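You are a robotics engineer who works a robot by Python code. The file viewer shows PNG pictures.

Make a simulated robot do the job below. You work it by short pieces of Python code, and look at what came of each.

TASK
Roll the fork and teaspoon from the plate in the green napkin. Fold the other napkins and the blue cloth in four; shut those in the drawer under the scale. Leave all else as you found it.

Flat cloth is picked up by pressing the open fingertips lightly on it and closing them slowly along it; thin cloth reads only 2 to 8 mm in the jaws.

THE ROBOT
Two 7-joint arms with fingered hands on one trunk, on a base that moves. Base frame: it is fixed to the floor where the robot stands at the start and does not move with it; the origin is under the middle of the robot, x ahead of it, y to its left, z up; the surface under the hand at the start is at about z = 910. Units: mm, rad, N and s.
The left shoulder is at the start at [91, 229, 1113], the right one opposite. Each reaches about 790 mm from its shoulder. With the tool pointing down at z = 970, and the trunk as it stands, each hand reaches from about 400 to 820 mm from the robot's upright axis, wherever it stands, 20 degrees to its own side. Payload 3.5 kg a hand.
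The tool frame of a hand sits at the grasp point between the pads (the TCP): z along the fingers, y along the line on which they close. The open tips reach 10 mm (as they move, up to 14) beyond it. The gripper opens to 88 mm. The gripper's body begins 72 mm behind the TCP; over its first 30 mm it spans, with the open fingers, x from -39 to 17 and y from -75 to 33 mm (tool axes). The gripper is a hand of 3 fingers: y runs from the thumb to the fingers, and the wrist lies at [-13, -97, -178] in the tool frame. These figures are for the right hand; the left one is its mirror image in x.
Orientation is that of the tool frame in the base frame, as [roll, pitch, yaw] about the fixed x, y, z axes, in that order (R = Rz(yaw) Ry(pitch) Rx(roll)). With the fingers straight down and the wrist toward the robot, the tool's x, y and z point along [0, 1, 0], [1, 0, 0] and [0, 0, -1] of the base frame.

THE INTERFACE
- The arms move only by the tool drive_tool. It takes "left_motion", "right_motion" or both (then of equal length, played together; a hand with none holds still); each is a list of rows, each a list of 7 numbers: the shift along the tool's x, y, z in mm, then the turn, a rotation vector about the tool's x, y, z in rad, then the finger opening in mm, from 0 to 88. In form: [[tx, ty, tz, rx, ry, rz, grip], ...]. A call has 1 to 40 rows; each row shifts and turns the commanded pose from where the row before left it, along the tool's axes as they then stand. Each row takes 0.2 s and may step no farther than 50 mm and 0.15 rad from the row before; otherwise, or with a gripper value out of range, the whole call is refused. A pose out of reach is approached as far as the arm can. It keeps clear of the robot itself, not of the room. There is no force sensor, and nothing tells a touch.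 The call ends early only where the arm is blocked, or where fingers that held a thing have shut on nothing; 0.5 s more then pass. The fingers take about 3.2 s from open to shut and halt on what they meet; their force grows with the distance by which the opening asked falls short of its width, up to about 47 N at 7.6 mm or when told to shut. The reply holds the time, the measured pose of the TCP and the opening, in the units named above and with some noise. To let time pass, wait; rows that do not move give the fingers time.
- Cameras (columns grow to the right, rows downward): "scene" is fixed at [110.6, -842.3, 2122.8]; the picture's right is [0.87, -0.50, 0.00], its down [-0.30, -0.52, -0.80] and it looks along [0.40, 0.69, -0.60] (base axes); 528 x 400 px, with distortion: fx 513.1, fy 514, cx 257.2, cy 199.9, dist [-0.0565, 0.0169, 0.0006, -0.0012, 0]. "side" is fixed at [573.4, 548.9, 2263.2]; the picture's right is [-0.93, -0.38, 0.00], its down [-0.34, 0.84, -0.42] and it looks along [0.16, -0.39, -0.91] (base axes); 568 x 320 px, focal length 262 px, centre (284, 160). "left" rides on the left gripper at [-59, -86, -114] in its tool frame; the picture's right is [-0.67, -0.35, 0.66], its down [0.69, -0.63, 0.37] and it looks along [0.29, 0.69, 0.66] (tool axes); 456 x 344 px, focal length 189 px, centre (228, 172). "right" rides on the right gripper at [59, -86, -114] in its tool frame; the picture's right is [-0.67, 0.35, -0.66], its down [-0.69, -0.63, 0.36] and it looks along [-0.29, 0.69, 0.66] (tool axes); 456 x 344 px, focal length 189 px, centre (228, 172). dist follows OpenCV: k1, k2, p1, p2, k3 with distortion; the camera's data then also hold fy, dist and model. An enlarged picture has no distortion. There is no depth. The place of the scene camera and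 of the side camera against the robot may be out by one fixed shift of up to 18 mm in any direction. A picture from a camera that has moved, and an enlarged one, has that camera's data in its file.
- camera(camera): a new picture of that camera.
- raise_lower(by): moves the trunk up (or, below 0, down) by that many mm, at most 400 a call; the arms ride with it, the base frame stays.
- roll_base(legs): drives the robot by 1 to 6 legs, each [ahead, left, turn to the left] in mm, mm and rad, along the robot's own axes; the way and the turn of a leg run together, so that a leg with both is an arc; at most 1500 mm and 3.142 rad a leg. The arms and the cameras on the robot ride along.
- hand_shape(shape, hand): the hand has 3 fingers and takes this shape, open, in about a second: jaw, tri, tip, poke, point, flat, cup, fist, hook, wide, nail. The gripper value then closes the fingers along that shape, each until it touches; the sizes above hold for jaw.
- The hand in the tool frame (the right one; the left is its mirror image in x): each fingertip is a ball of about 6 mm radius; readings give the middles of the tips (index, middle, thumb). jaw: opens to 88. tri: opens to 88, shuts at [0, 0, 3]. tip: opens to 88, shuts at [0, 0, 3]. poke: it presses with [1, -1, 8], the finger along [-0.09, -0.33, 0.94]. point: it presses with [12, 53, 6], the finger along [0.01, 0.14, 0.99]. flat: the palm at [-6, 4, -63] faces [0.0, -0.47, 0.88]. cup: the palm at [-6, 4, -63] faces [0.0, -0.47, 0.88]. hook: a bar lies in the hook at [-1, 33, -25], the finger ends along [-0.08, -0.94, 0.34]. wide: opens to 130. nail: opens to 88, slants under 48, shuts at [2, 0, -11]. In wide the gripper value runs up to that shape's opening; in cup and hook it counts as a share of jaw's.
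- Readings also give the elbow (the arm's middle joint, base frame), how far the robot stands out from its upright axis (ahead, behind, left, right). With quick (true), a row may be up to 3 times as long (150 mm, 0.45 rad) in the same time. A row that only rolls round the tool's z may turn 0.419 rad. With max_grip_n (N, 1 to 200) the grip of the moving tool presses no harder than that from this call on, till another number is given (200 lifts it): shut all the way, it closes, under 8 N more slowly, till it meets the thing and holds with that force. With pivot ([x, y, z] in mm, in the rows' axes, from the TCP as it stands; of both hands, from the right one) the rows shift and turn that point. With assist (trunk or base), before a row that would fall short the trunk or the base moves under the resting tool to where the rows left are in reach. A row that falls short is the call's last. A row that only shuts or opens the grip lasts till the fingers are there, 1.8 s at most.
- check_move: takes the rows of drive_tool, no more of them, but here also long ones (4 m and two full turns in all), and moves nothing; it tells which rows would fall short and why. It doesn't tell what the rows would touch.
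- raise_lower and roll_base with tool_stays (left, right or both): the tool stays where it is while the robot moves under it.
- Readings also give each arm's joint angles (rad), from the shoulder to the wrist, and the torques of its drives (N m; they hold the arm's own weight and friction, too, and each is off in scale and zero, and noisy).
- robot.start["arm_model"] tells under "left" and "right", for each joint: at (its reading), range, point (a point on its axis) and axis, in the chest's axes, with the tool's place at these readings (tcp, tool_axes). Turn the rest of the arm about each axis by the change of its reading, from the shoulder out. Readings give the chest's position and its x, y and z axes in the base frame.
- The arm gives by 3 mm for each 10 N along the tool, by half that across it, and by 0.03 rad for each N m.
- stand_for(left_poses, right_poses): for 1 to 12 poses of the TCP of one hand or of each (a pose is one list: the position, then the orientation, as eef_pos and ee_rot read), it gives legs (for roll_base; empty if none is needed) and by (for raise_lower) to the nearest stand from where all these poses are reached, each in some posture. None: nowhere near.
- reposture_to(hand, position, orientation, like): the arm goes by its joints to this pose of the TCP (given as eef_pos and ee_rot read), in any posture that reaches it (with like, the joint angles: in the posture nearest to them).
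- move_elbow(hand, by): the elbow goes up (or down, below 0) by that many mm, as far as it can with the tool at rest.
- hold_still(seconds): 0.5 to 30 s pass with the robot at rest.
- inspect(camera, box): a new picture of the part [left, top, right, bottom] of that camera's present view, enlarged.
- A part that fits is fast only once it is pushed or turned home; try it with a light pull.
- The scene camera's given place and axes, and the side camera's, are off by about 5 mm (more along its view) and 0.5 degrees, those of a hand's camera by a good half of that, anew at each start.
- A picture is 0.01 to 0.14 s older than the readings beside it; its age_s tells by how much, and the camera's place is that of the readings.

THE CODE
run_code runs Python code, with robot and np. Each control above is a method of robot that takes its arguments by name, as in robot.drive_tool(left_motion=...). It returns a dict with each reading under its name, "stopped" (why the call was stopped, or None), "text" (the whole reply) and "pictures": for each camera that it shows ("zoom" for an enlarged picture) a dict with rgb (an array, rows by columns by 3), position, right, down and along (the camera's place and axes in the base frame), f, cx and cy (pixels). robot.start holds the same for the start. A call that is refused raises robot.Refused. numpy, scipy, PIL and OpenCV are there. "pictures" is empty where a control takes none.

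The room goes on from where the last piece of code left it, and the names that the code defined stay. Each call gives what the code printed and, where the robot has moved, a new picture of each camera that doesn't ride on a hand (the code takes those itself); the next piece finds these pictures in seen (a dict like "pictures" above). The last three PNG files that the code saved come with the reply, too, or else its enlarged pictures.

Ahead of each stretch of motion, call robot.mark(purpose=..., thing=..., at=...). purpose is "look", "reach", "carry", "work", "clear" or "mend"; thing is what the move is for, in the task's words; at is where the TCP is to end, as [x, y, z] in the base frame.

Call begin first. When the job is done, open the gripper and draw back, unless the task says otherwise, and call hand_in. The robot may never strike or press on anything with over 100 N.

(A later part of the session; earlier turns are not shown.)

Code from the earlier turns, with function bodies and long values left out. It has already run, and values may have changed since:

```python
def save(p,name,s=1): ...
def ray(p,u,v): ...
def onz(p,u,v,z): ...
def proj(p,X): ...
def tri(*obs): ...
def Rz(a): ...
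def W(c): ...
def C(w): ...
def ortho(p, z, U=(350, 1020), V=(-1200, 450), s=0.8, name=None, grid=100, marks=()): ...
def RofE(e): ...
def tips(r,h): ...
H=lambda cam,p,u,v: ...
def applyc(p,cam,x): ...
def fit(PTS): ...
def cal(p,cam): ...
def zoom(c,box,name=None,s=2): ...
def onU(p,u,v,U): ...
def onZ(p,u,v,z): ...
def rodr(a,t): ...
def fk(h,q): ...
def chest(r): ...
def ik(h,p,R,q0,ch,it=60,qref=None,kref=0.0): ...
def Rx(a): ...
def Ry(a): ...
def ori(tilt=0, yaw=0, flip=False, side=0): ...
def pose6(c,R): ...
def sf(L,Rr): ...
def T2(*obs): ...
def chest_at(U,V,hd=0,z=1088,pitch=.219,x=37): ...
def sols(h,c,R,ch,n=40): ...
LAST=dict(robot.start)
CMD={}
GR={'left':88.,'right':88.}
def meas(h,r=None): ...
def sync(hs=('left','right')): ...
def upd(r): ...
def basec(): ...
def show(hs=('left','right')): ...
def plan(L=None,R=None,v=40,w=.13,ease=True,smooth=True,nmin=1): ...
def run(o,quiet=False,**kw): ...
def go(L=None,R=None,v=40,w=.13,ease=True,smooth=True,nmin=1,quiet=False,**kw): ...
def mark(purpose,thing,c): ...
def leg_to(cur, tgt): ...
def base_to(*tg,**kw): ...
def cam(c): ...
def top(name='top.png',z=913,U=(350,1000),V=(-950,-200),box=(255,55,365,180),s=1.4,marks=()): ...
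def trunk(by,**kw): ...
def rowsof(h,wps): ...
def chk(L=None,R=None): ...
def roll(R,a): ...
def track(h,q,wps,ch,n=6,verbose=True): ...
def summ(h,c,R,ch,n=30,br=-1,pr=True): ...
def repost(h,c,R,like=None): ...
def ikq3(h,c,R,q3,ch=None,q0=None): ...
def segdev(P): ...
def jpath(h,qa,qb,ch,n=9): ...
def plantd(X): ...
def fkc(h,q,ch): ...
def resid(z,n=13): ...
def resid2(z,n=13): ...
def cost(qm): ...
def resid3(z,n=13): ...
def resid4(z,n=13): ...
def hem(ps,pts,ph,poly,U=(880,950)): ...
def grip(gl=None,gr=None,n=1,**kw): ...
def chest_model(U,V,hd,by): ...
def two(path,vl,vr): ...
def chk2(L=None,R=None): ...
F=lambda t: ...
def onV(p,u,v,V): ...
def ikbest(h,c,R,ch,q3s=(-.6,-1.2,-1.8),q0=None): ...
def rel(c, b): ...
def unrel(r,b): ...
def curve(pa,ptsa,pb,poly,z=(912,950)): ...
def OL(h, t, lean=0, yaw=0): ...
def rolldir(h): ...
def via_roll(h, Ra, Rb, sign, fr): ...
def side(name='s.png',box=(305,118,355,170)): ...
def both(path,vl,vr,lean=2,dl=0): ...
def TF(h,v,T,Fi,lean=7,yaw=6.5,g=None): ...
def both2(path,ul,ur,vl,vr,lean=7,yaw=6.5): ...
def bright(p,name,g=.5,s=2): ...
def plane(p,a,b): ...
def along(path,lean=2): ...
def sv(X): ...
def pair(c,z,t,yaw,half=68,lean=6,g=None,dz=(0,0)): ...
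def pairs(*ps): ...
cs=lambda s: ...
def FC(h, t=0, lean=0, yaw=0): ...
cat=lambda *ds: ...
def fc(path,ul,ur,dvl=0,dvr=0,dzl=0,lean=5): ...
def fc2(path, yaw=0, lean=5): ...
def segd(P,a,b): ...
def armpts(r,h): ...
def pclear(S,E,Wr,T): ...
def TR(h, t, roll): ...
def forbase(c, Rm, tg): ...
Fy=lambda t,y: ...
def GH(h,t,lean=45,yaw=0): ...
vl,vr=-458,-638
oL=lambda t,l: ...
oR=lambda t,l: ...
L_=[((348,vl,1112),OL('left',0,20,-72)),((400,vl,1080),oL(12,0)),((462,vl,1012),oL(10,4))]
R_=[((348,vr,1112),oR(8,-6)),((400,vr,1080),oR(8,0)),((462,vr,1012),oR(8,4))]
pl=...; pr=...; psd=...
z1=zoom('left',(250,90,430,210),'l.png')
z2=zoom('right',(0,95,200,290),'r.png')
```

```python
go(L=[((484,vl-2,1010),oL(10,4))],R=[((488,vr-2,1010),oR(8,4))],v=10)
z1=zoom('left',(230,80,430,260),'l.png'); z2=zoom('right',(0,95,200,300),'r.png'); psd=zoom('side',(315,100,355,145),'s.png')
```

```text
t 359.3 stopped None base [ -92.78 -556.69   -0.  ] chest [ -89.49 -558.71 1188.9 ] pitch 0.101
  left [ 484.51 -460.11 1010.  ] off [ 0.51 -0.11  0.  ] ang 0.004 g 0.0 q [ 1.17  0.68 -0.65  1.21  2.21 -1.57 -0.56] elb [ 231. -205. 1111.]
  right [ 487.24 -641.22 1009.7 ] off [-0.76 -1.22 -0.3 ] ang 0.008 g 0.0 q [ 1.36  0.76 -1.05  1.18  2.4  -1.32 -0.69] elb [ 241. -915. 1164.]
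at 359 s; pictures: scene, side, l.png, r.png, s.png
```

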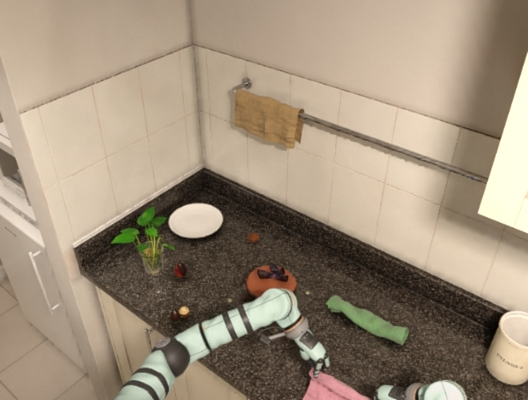

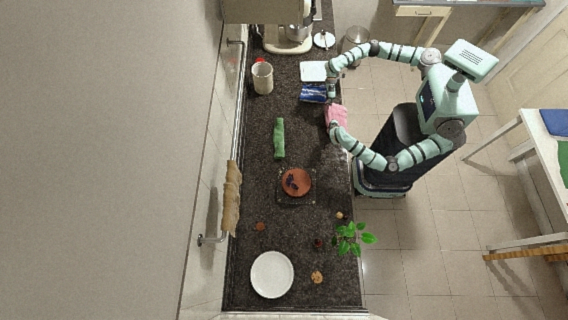

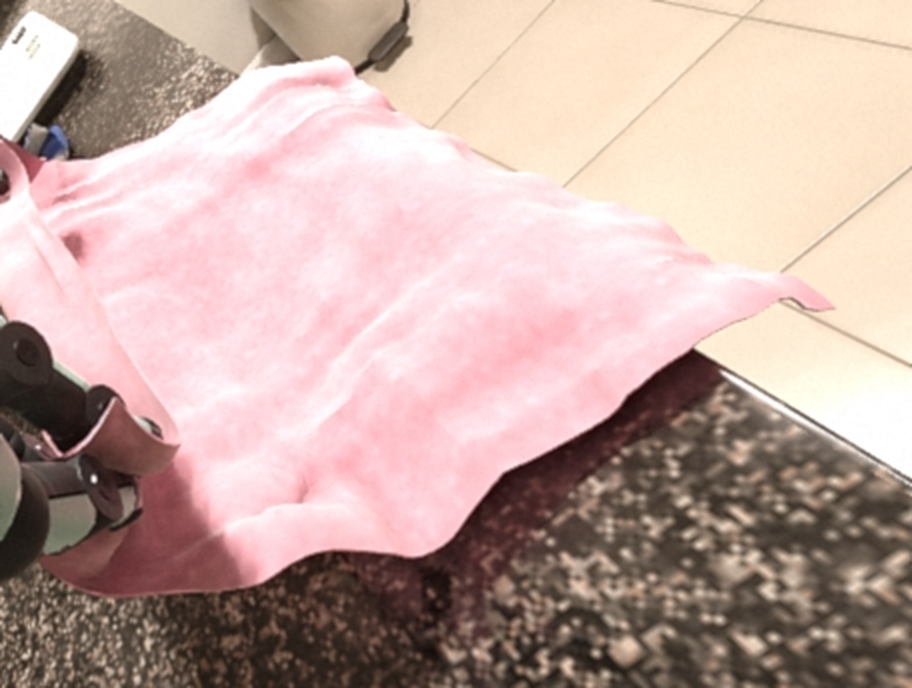

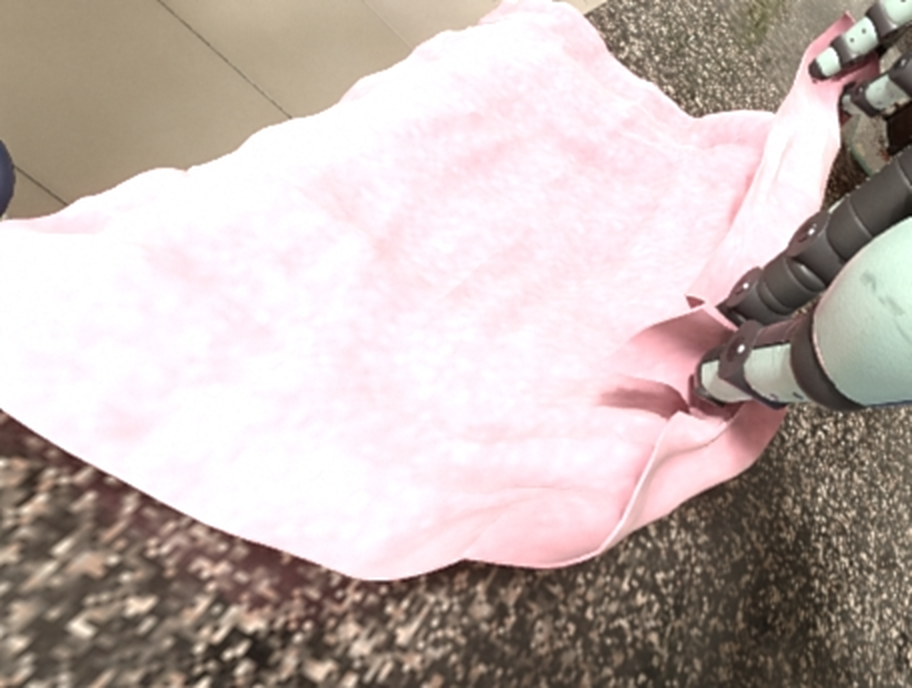

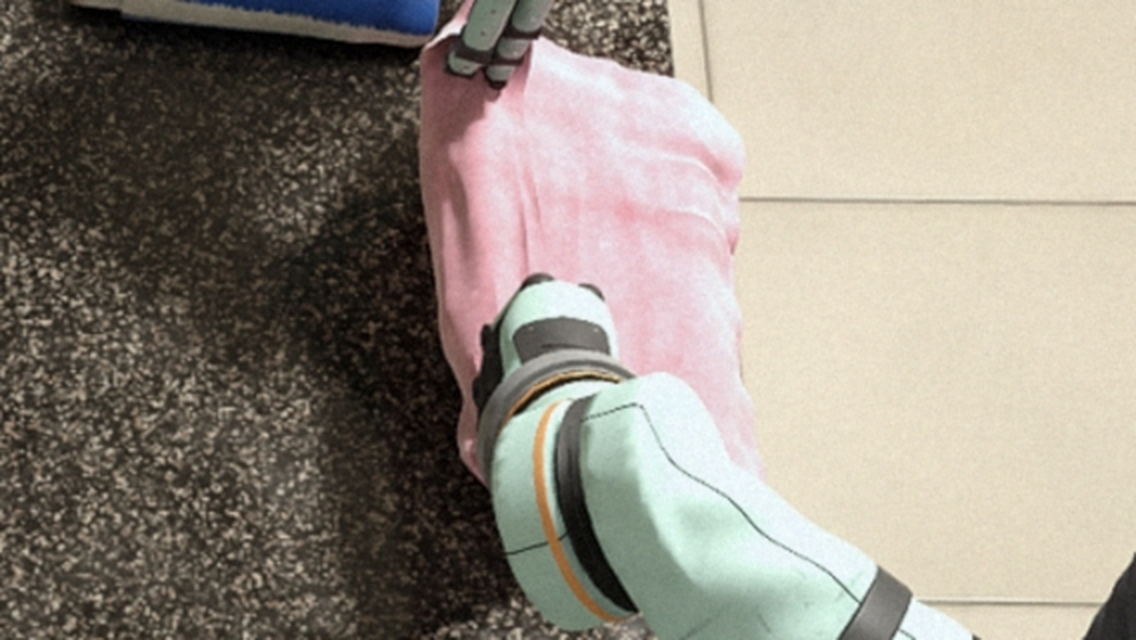

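```python
go(L=[((520,vl,1016),oL(10,10))],R=[((523,vr,1016),oR(8,10))],v=10)
pl=cam('left'); pr=cam('right'); save(np.hstack([pl['rgb'],pr['rgb']]),'lr.png',2); psd=zoom('side',(315,100,355,145),'s.png')
```

```text
t 360.9 stopped None base [ -92.78 -556.69   -0.  ] chest [ -89.27 -558.69 1189.  ] pitch 0.101
  left [ 521.13 -458.26 1016.6 ] off [ 1.13 -0.26  0.6 ] ang 0.005 g 0.0 q [ 1.21  0.63 -0.62  1.08  2.14 -1.53 -0.69] elb [ 239. -222. 1117.]
  right [ 522.84 -638.97 1015.1 ] off [-0.16 -0.97 -0.9 ] ang 0.011 g 0.0 q [ 1.4   0.71 -1.05  1.05  2.37 -1.28 -0.8 ] elb [ 249. -897. 1170.]
at 361 s; pictures: scene, side, lr.png, s.png
```

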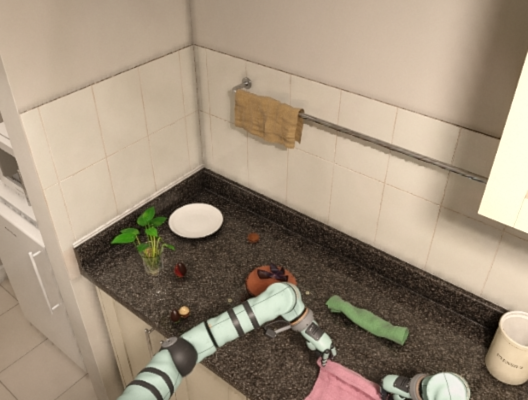

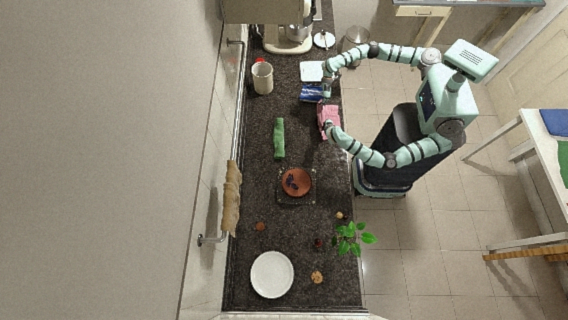

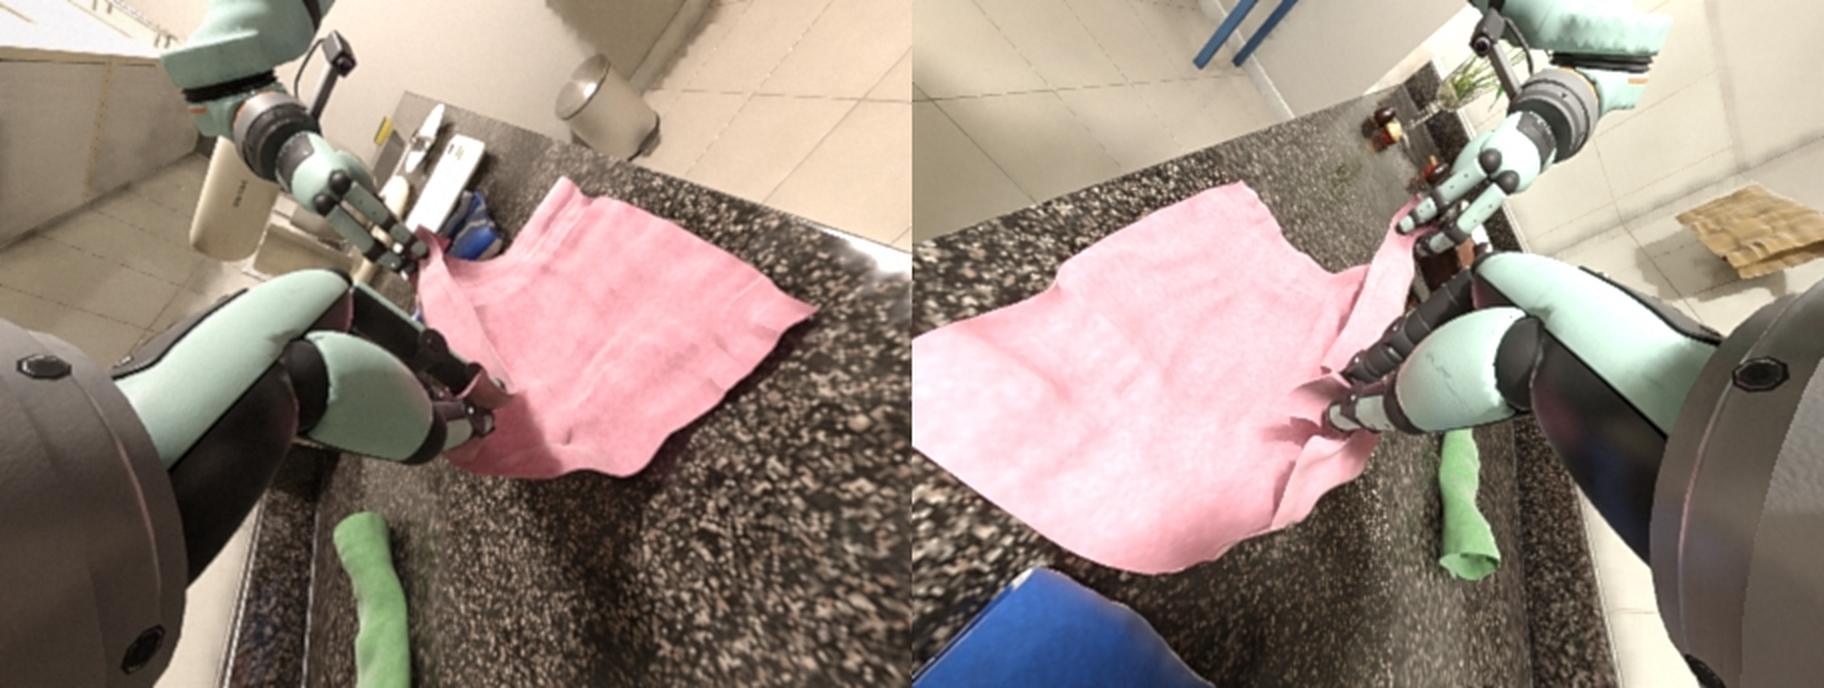

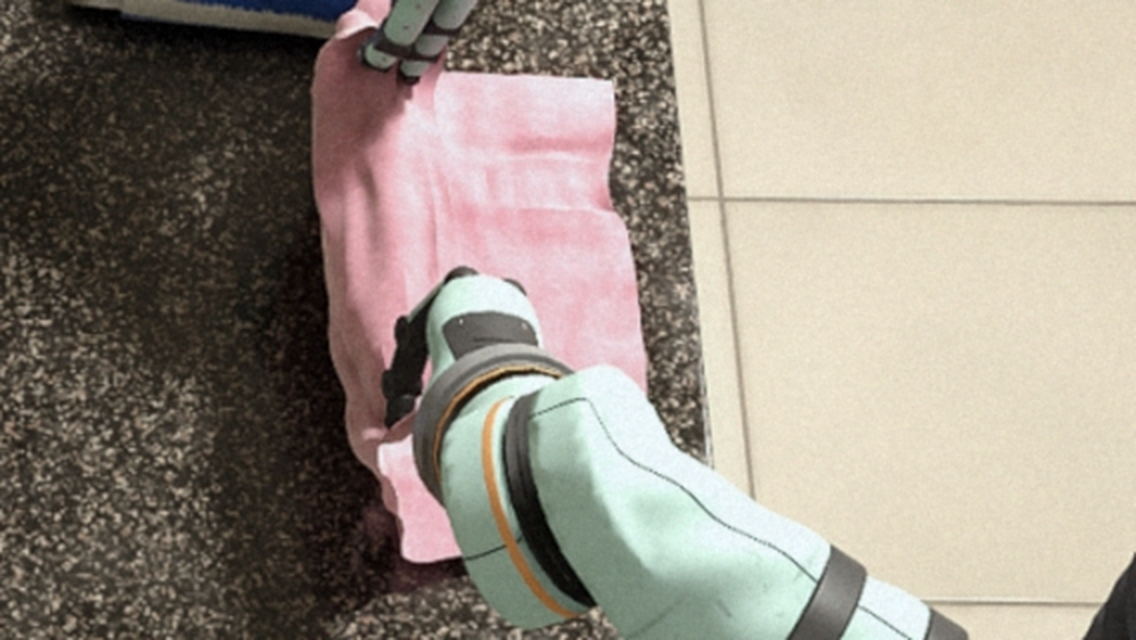

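```python
mark('mend','pink napkin: hem over the counter edge',(396,vl,1086))
L_=[((480,vl,1065),oL(10,5)),((398,vl,1086),oL(10,0))]; R_=[((482,vr,1065),oR(8,5)),((400,vr,1086),oR(8,0))]
if chk2(L=L_,R=R_):
    go(L=L_,R=R_,v=18)
    pl=cam('left'); pr=cam('right'); save(np.hstack([pl['rgb'],pr['rgb']]),'lr.png',2); psd=zoom('side',(320,95,365,145),'s.png')
```

```text
t 363.2 stopped None base [ -92.78 -556.69   -0.  ] chest [ -90.75 -558.65 1190.4 ] pitch 0.099
  left [ 398.6  -458.06 1086.4 ] off [ 0.6  -0.06  0.4 ] ang 0.009 g 0.0 q [ 1.16  0.89 -0.63  1.63  2.34 -1.59 -0.22] elb [ 209. -152. 1141.]
  right [ 398.86 -639.18 1085.6 ] off [-1.14 -1.18 -0.4 ] ang 0.008 g 0.0 q [ 1.44  1.   -1.06  1.62  2.46 -1.28 -0.39] elb [ 214. -968. 1213.]
at 363 s; pictures: scene, side, lr.png, s.png
```

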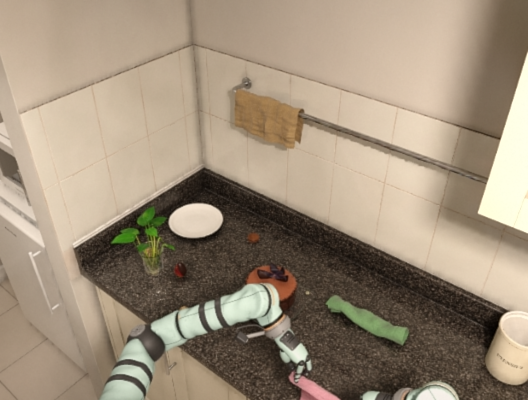

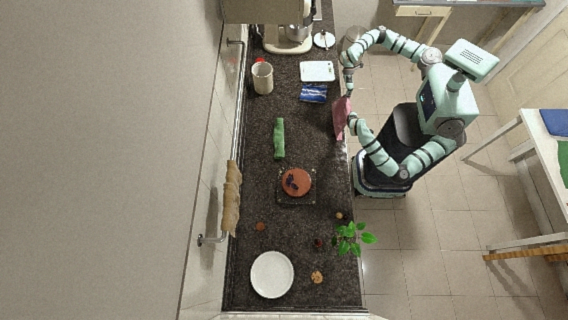

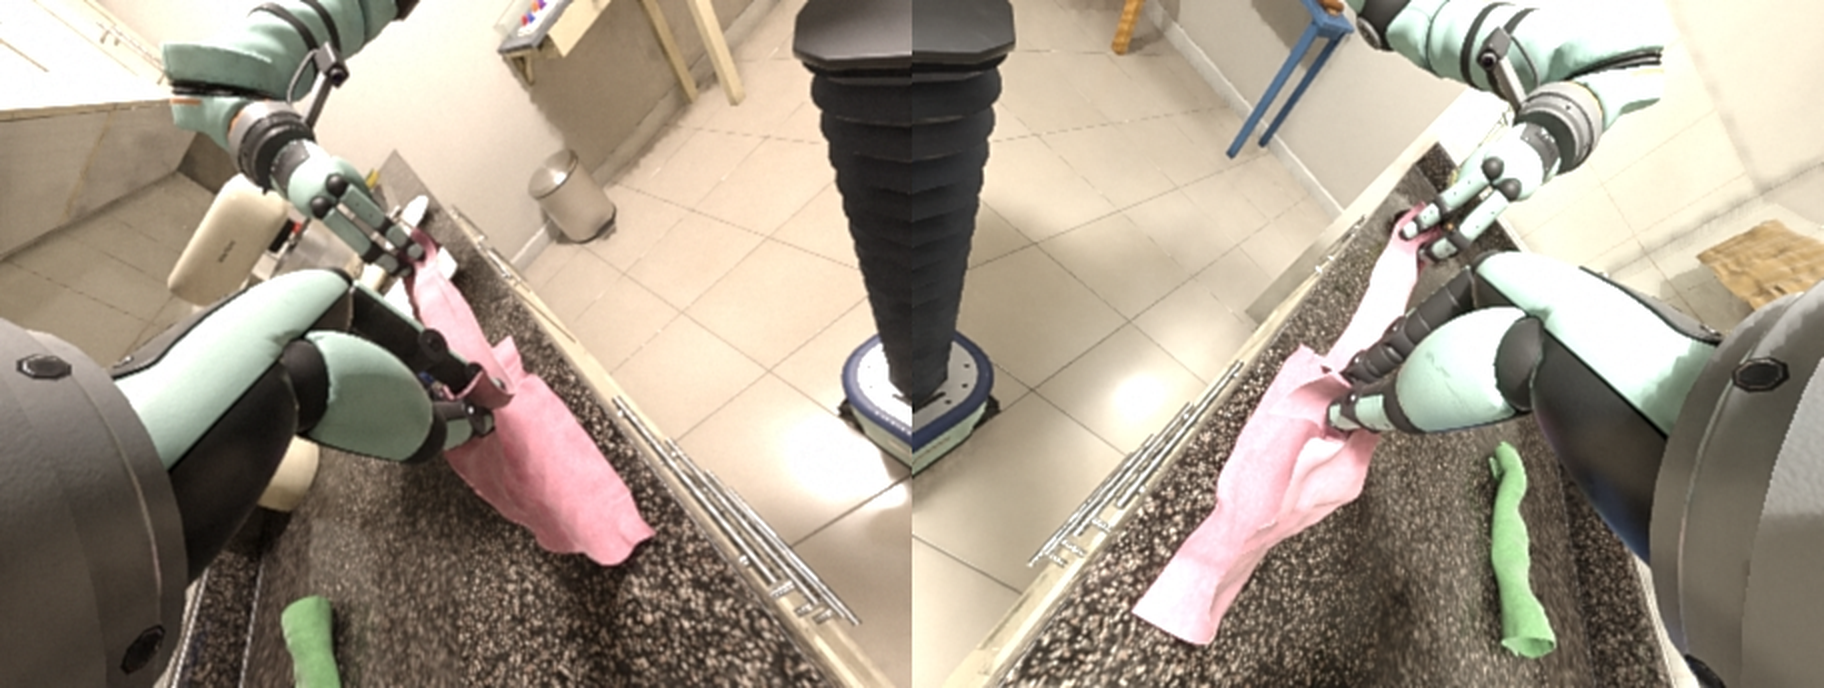

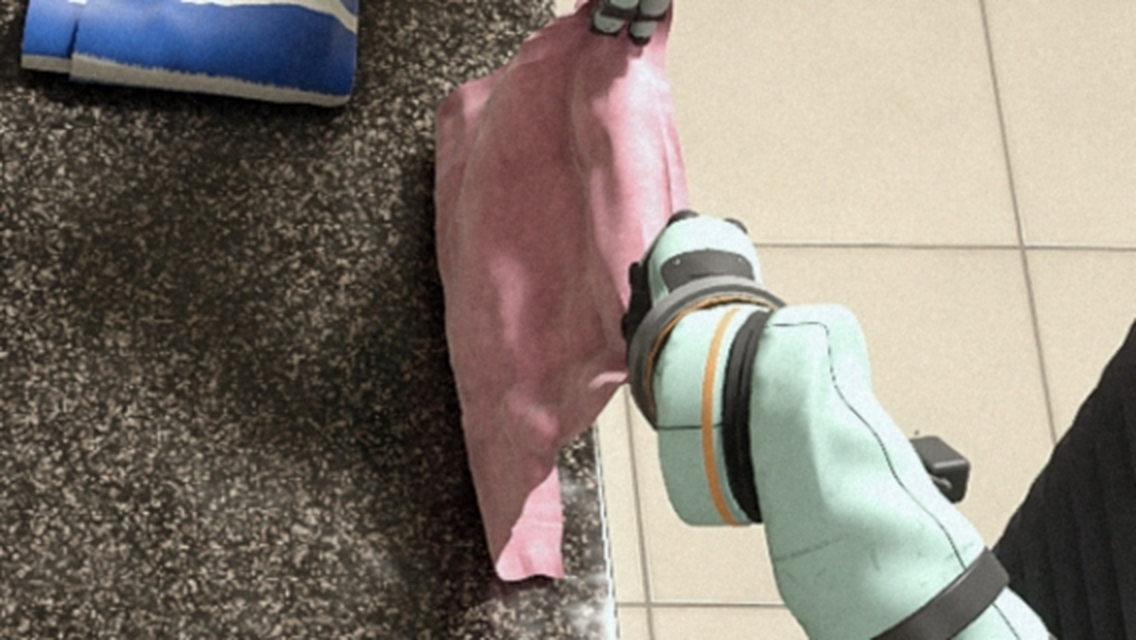

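```python
vl,vr=-456,-636
L_=[((375,vl,1135),oL(10,-3)),((343,vl,1128),oL(10,-5))]; R_=[((376,vr,1135),oR(8,-3)),((343,vr,1128),oR(8,-5))]
L2=[((352,vl,1114),oL(10,-4)),((400,vl,1098),oL(10,0)),((474,vl,1014),oL(10,4))]; R2=[((352,vr,1115),oR(8,-4)),((400,vr,1099),oR(8,0)),((474,vr,1015),oR(8,4))]
if chk2(L=L_+L2,R=R_+R2):
    go(L=L_,R=R_,v=16)
    pl=cam('left'); pr=cam('right'); save(np.hstack([pl['rgb'],pr['rgb']]),'lr0.png',2)
    mark('work','pink napkin: fold in half',(385,vl,930))
    go(L=L2,R=R2,v=18)
    pl=cam('left'); pr=cam('right'); save(np.hstack([pl['rgb'],pr['rgb']]),'lr.png',2); psd=zoom('side',(320,95,365,145),'s.png')
```

```text
t 365.2 stopped None base [ -92.78 -556.69   -0.  ] chest [ -91.1  -558.73 1190.4 ] pitch 0.098
  left [ 342.95 -455.9  1127.6 ] off [-0.05  0.1  -0.4 ] ang 0.005 g 0.0 q [ 1.21  1.   -0.62  1.8   2.49 -1.6  -0.05] elb [ 197. -131. 1168.]
  right [ 342.06 -636.68 1128.  ] off [-0.94 -0.68  0.  ] ang 0.004 g 0.0 q [ 1.5   1.1  -1.04  1.8   2.56 -1.31 -0.21] elb [ 199. -985. 1238.]
t 368.9 stopped None base [ -92.78 -556.69   -0.  ] chest [ -89.71 -558.73 1188.8 ] pitch 0.101
  left [ 474.51 -456.04 1014.2 ] off [ 0.51 -0.04  0.2 ] ang 0.002 g 0.0 q [ 1.15  0.71 -0.64  1.28  2.21 -1.57 -0.52] elb [ 226. -195. 1109.]
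  right [ 473.08 -637.36 1014.8 ] off [-0.92 -1.36 -0.2 ] ang 0.007 g 0.0 q [ 1.37  0.81 -1.08  1.28  2.39 -1.27 -0.65] elb [ 237. -925. 1171.]
at 369 s; pictures: scene, side, lr0.png, lr.png, s.png
```

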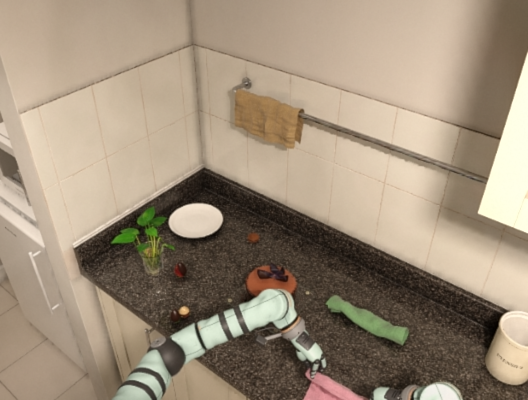

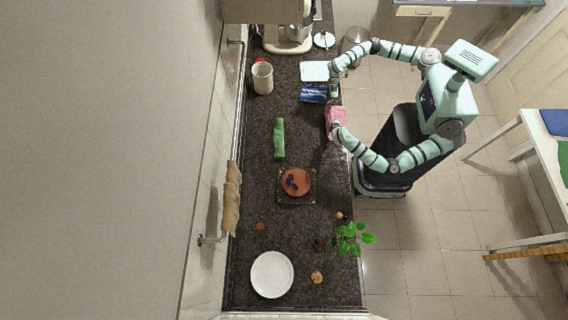

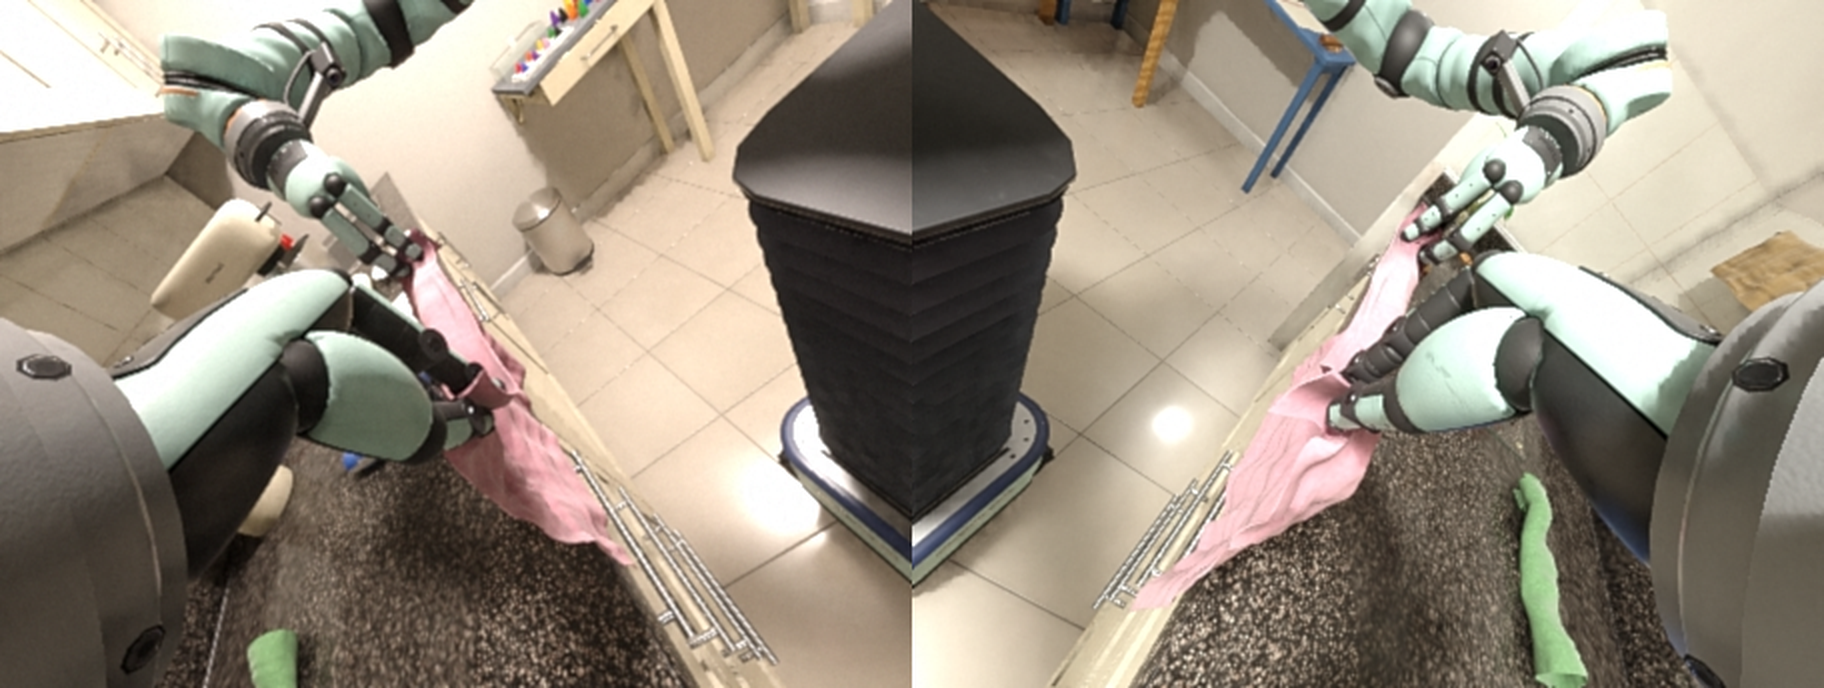

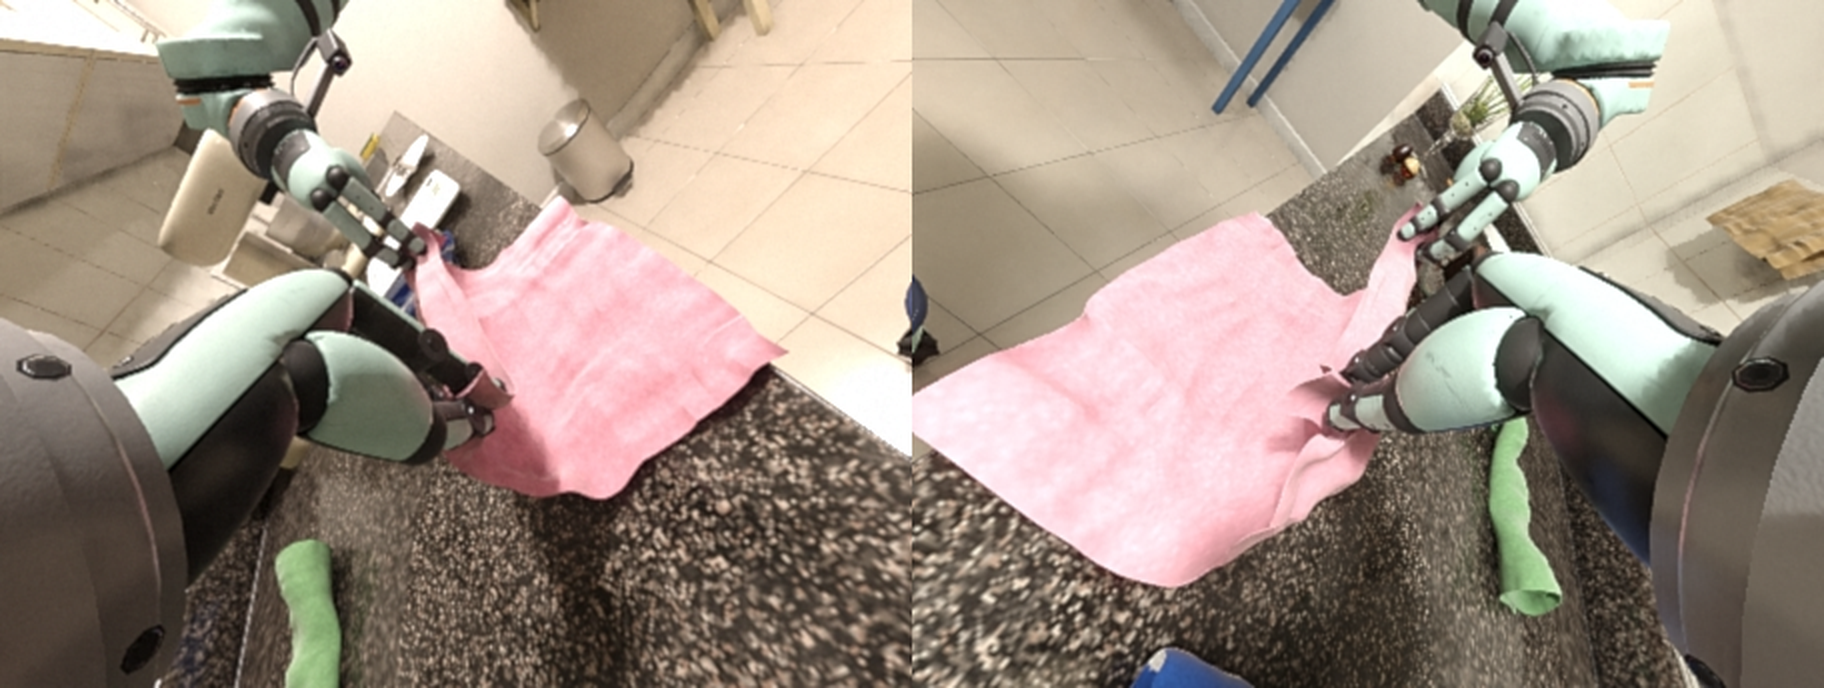

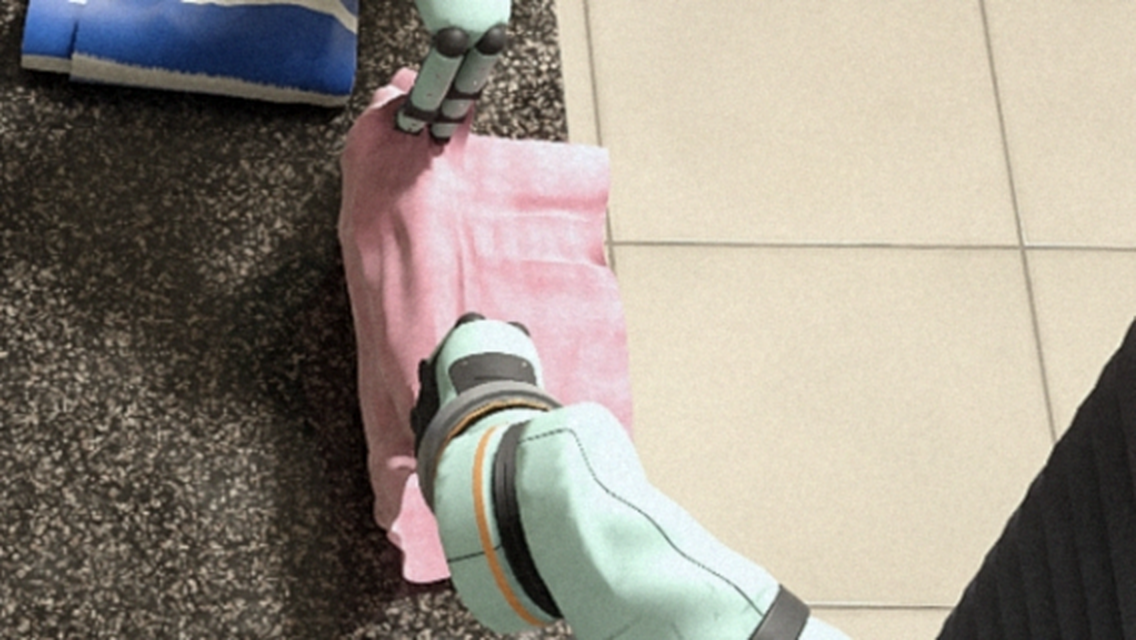

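```python
print(T2((pl,789/2,354/2),(pr,(1259-912)/2,212/2)))
print(T2((pl,557/2,196/2),(psd,608,149)))
for u,v in((740,313),(680,265),(610,226)): print(onZ(pl,u/2,v/2,913))
print('edge',onZ(pl,772/2,364/2,911),onZ(pl,900/2,447/2,911),onZ(psd,567/2,135/2,911))
```

```text
(array([ 377.63, -447.4 ,  914.05]), [0.6, 0.6])
(array([ 369.81, -682.56,  918.77]), [0.6, 0.6])
[ 373.07 -477.97  913.  ]
[ 367.78 -526.99  913.  ]
[ 368.61 -601.81  913.  ]
edge [ 383.79 -450.    911.  ] [ 382.54 -401.53  911.  ] [ 386.39 -696.55  911.  ]
at 369 s; pictures: none, as the robot has not moved
```

```python
show(LAST) if False else None
print(CMD, GR)
```

```text
{'left': (array([ 606.31, -254.95, 1014.  ]), array([[ 0.93,  0.35,  0.13],
       [ 0.37, -0.92, -0.14],
       [ 0.07,  0.17, -0.98]])), 'right': (array([ 671.07, -422.9 , 1015.  ]), array([[-0.93, -0.36,  0.02],
       [-0.35,  0.92,  0.15],
       [-0.07,  0.14, -0.99]]))} {'left': 0.0, 'right': 0.0}
at 369 s; pictures: none, as the robot has not moved
```

```python
p=top('top.png',z=913,U=(330,800),V=(-950,-250),s=1.6)
l=cam('left'); r=cam('right'); save(np.hstack([l['rgb'],r['rgb']]),'h.png',2)
s=zoom('scene',(200,130,400,290),'s.png')
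```

```text
at 369 s; pictures: top.png, h.png, s.png
```

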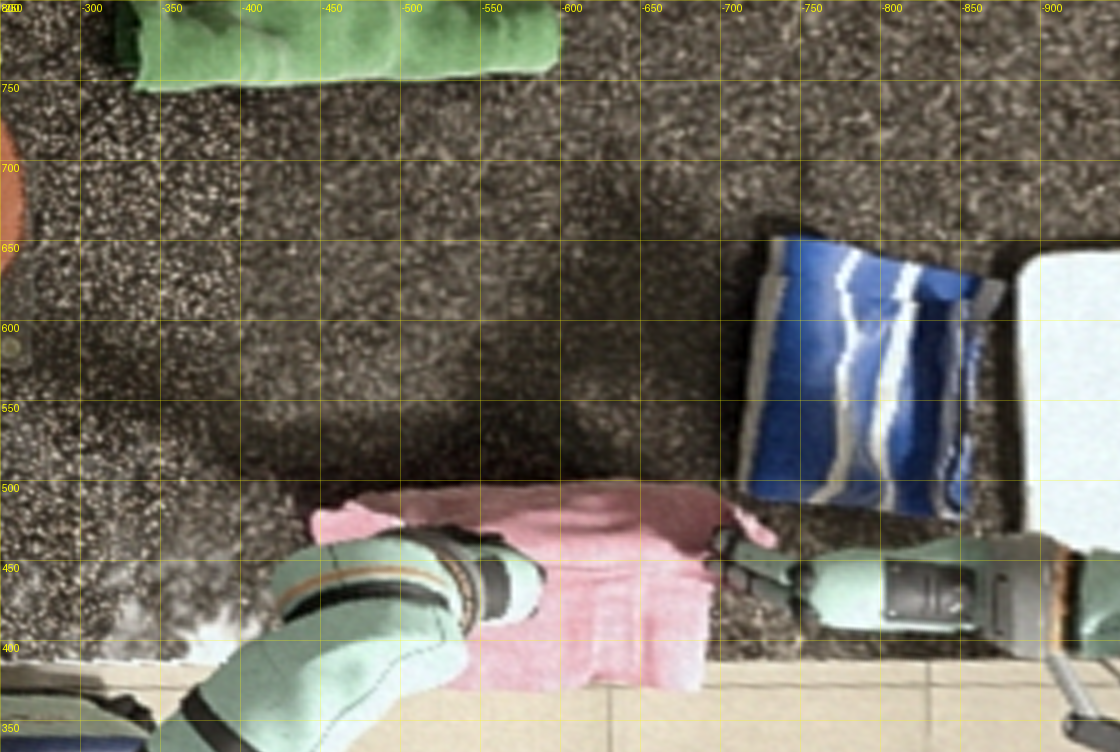

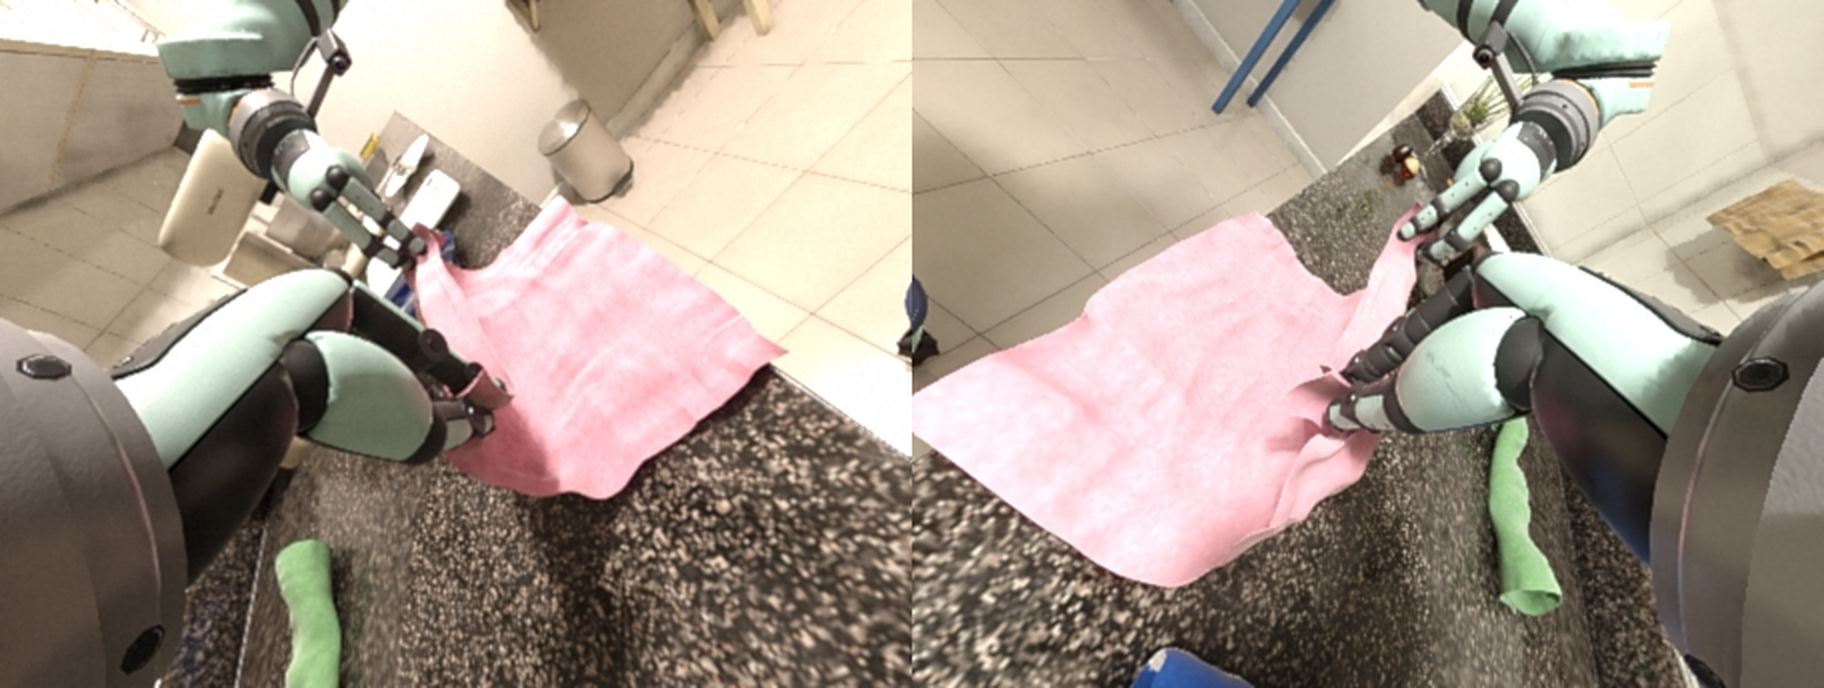

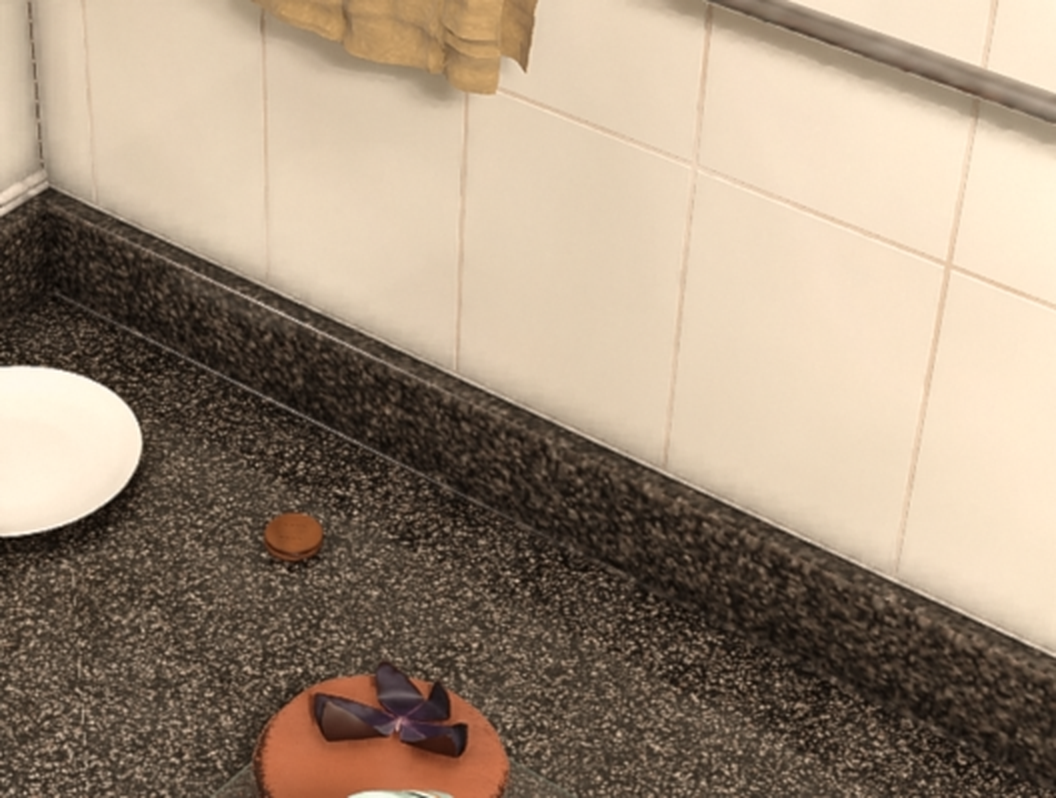

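```python
vl,vr=-456,-636
def pr(path,dzl=0,dul=0,tl=10,tr=8,ln=4):
    return dict(L=[((u+dul,vl,z+dzl),oL(tl,ln)) for u,z in path],R=[((u,vr,z),oR(tr,ln)) for u,z in path])
a=pr([(425,1078),(372,1116),(350,1118),(356,1096),(385,1089)],dzl=-3)
print(chk2(**a))
mark('work','pink napkin',(385,-546,1089))
go(**a,v=28)
l=cam('left'); r=cam('right'); save(np.hstack([l['rgb'],r['rgb']]),'h.png',2)
p=top('top.png',z=913,U=(300,700),V=(-850,-300),s=1.6)
```

```text
True
t 371.2 stopped None base [ -92.78 -556.69   -0.  ] chest [ -90.29 -558.83 1189.7 ] pitch 0.099
  left [ 384.97 -455.6  1086.  ] off [-0.03  0.4  -0.  ] ang 0.005 g 0.0 q [ 1.11  0.92 -0.59  1.75  2.27 -1.53 -0.2 ] elb [ 197. -139. 1134.]
  right [ 383.8  -636.81 1088.  ] off [-1.2  -0.81 -1.  ] ang 0.009 g 0.0 q [ 1.43  1.06 -1.05  1.75  2.37 -1.2  -0.36] elb [ 204. -980. 1216.]
at 372 s; pictures: scene, side, h.png, top.png
```

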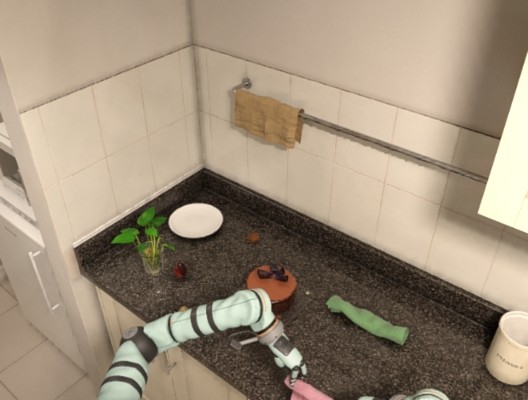

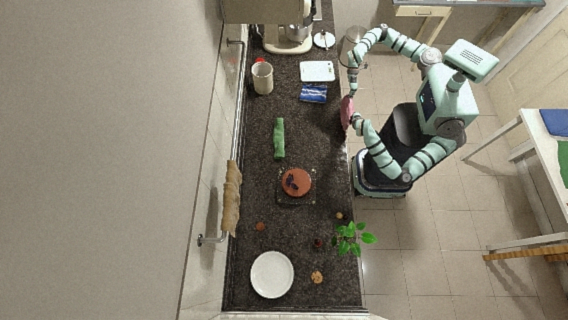

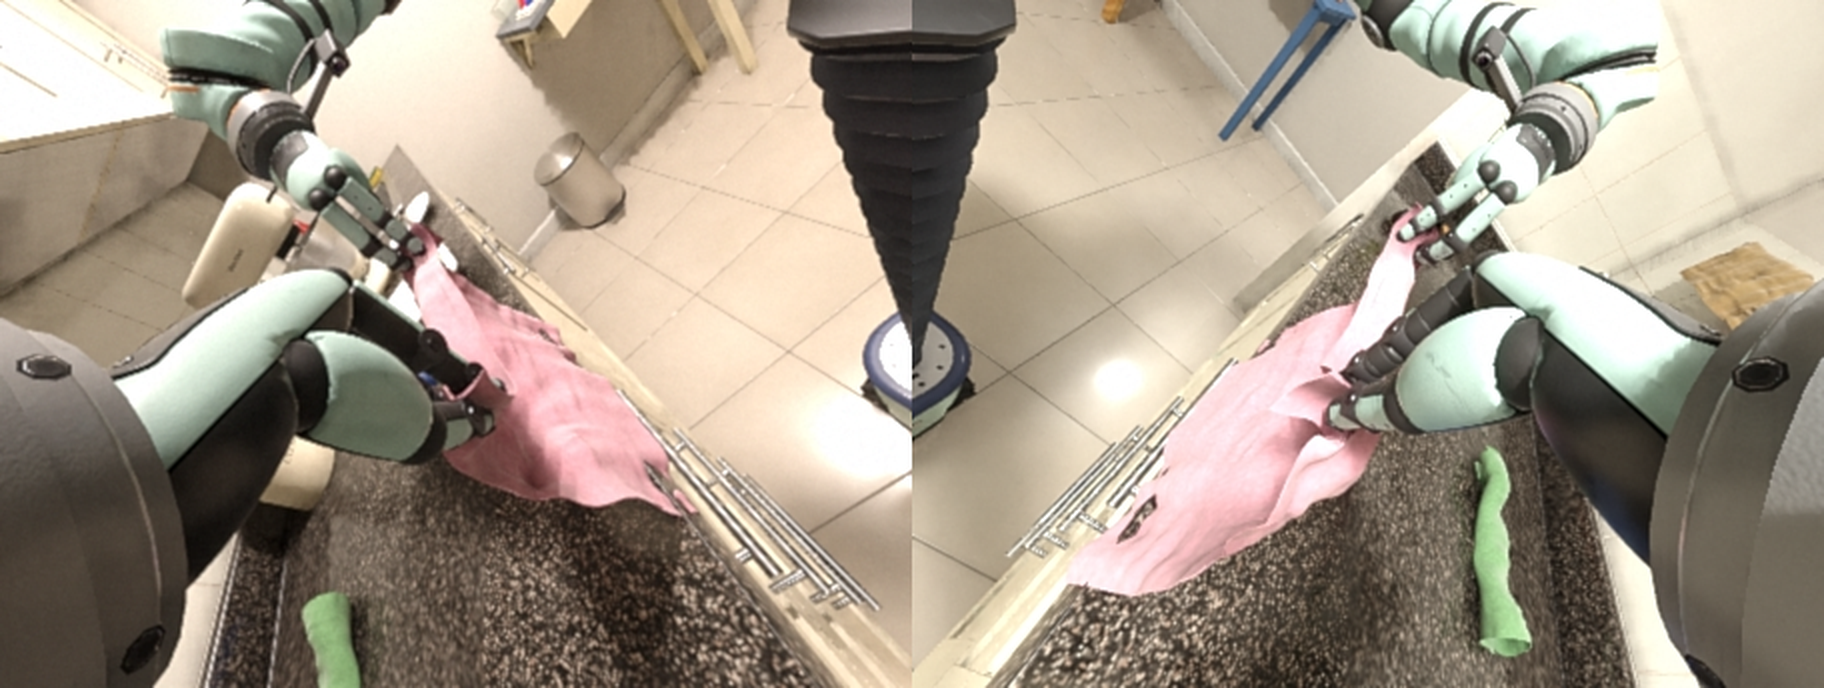

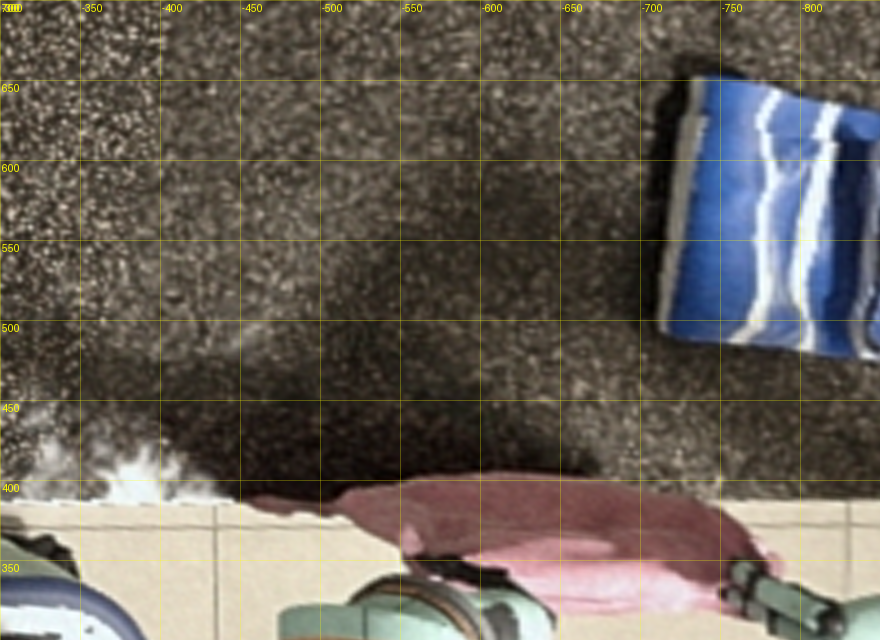

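```python
l=zoom('left',(270,160,370,280)); r=zoom('right',(60,200,160,320))
save(np.hstack([l['rgb'],r['rgb']]),'h.png',2); print(l['rgb'].shape)
```

```text
(344, 456, 3)
at 372 s; pictures: h.png
```

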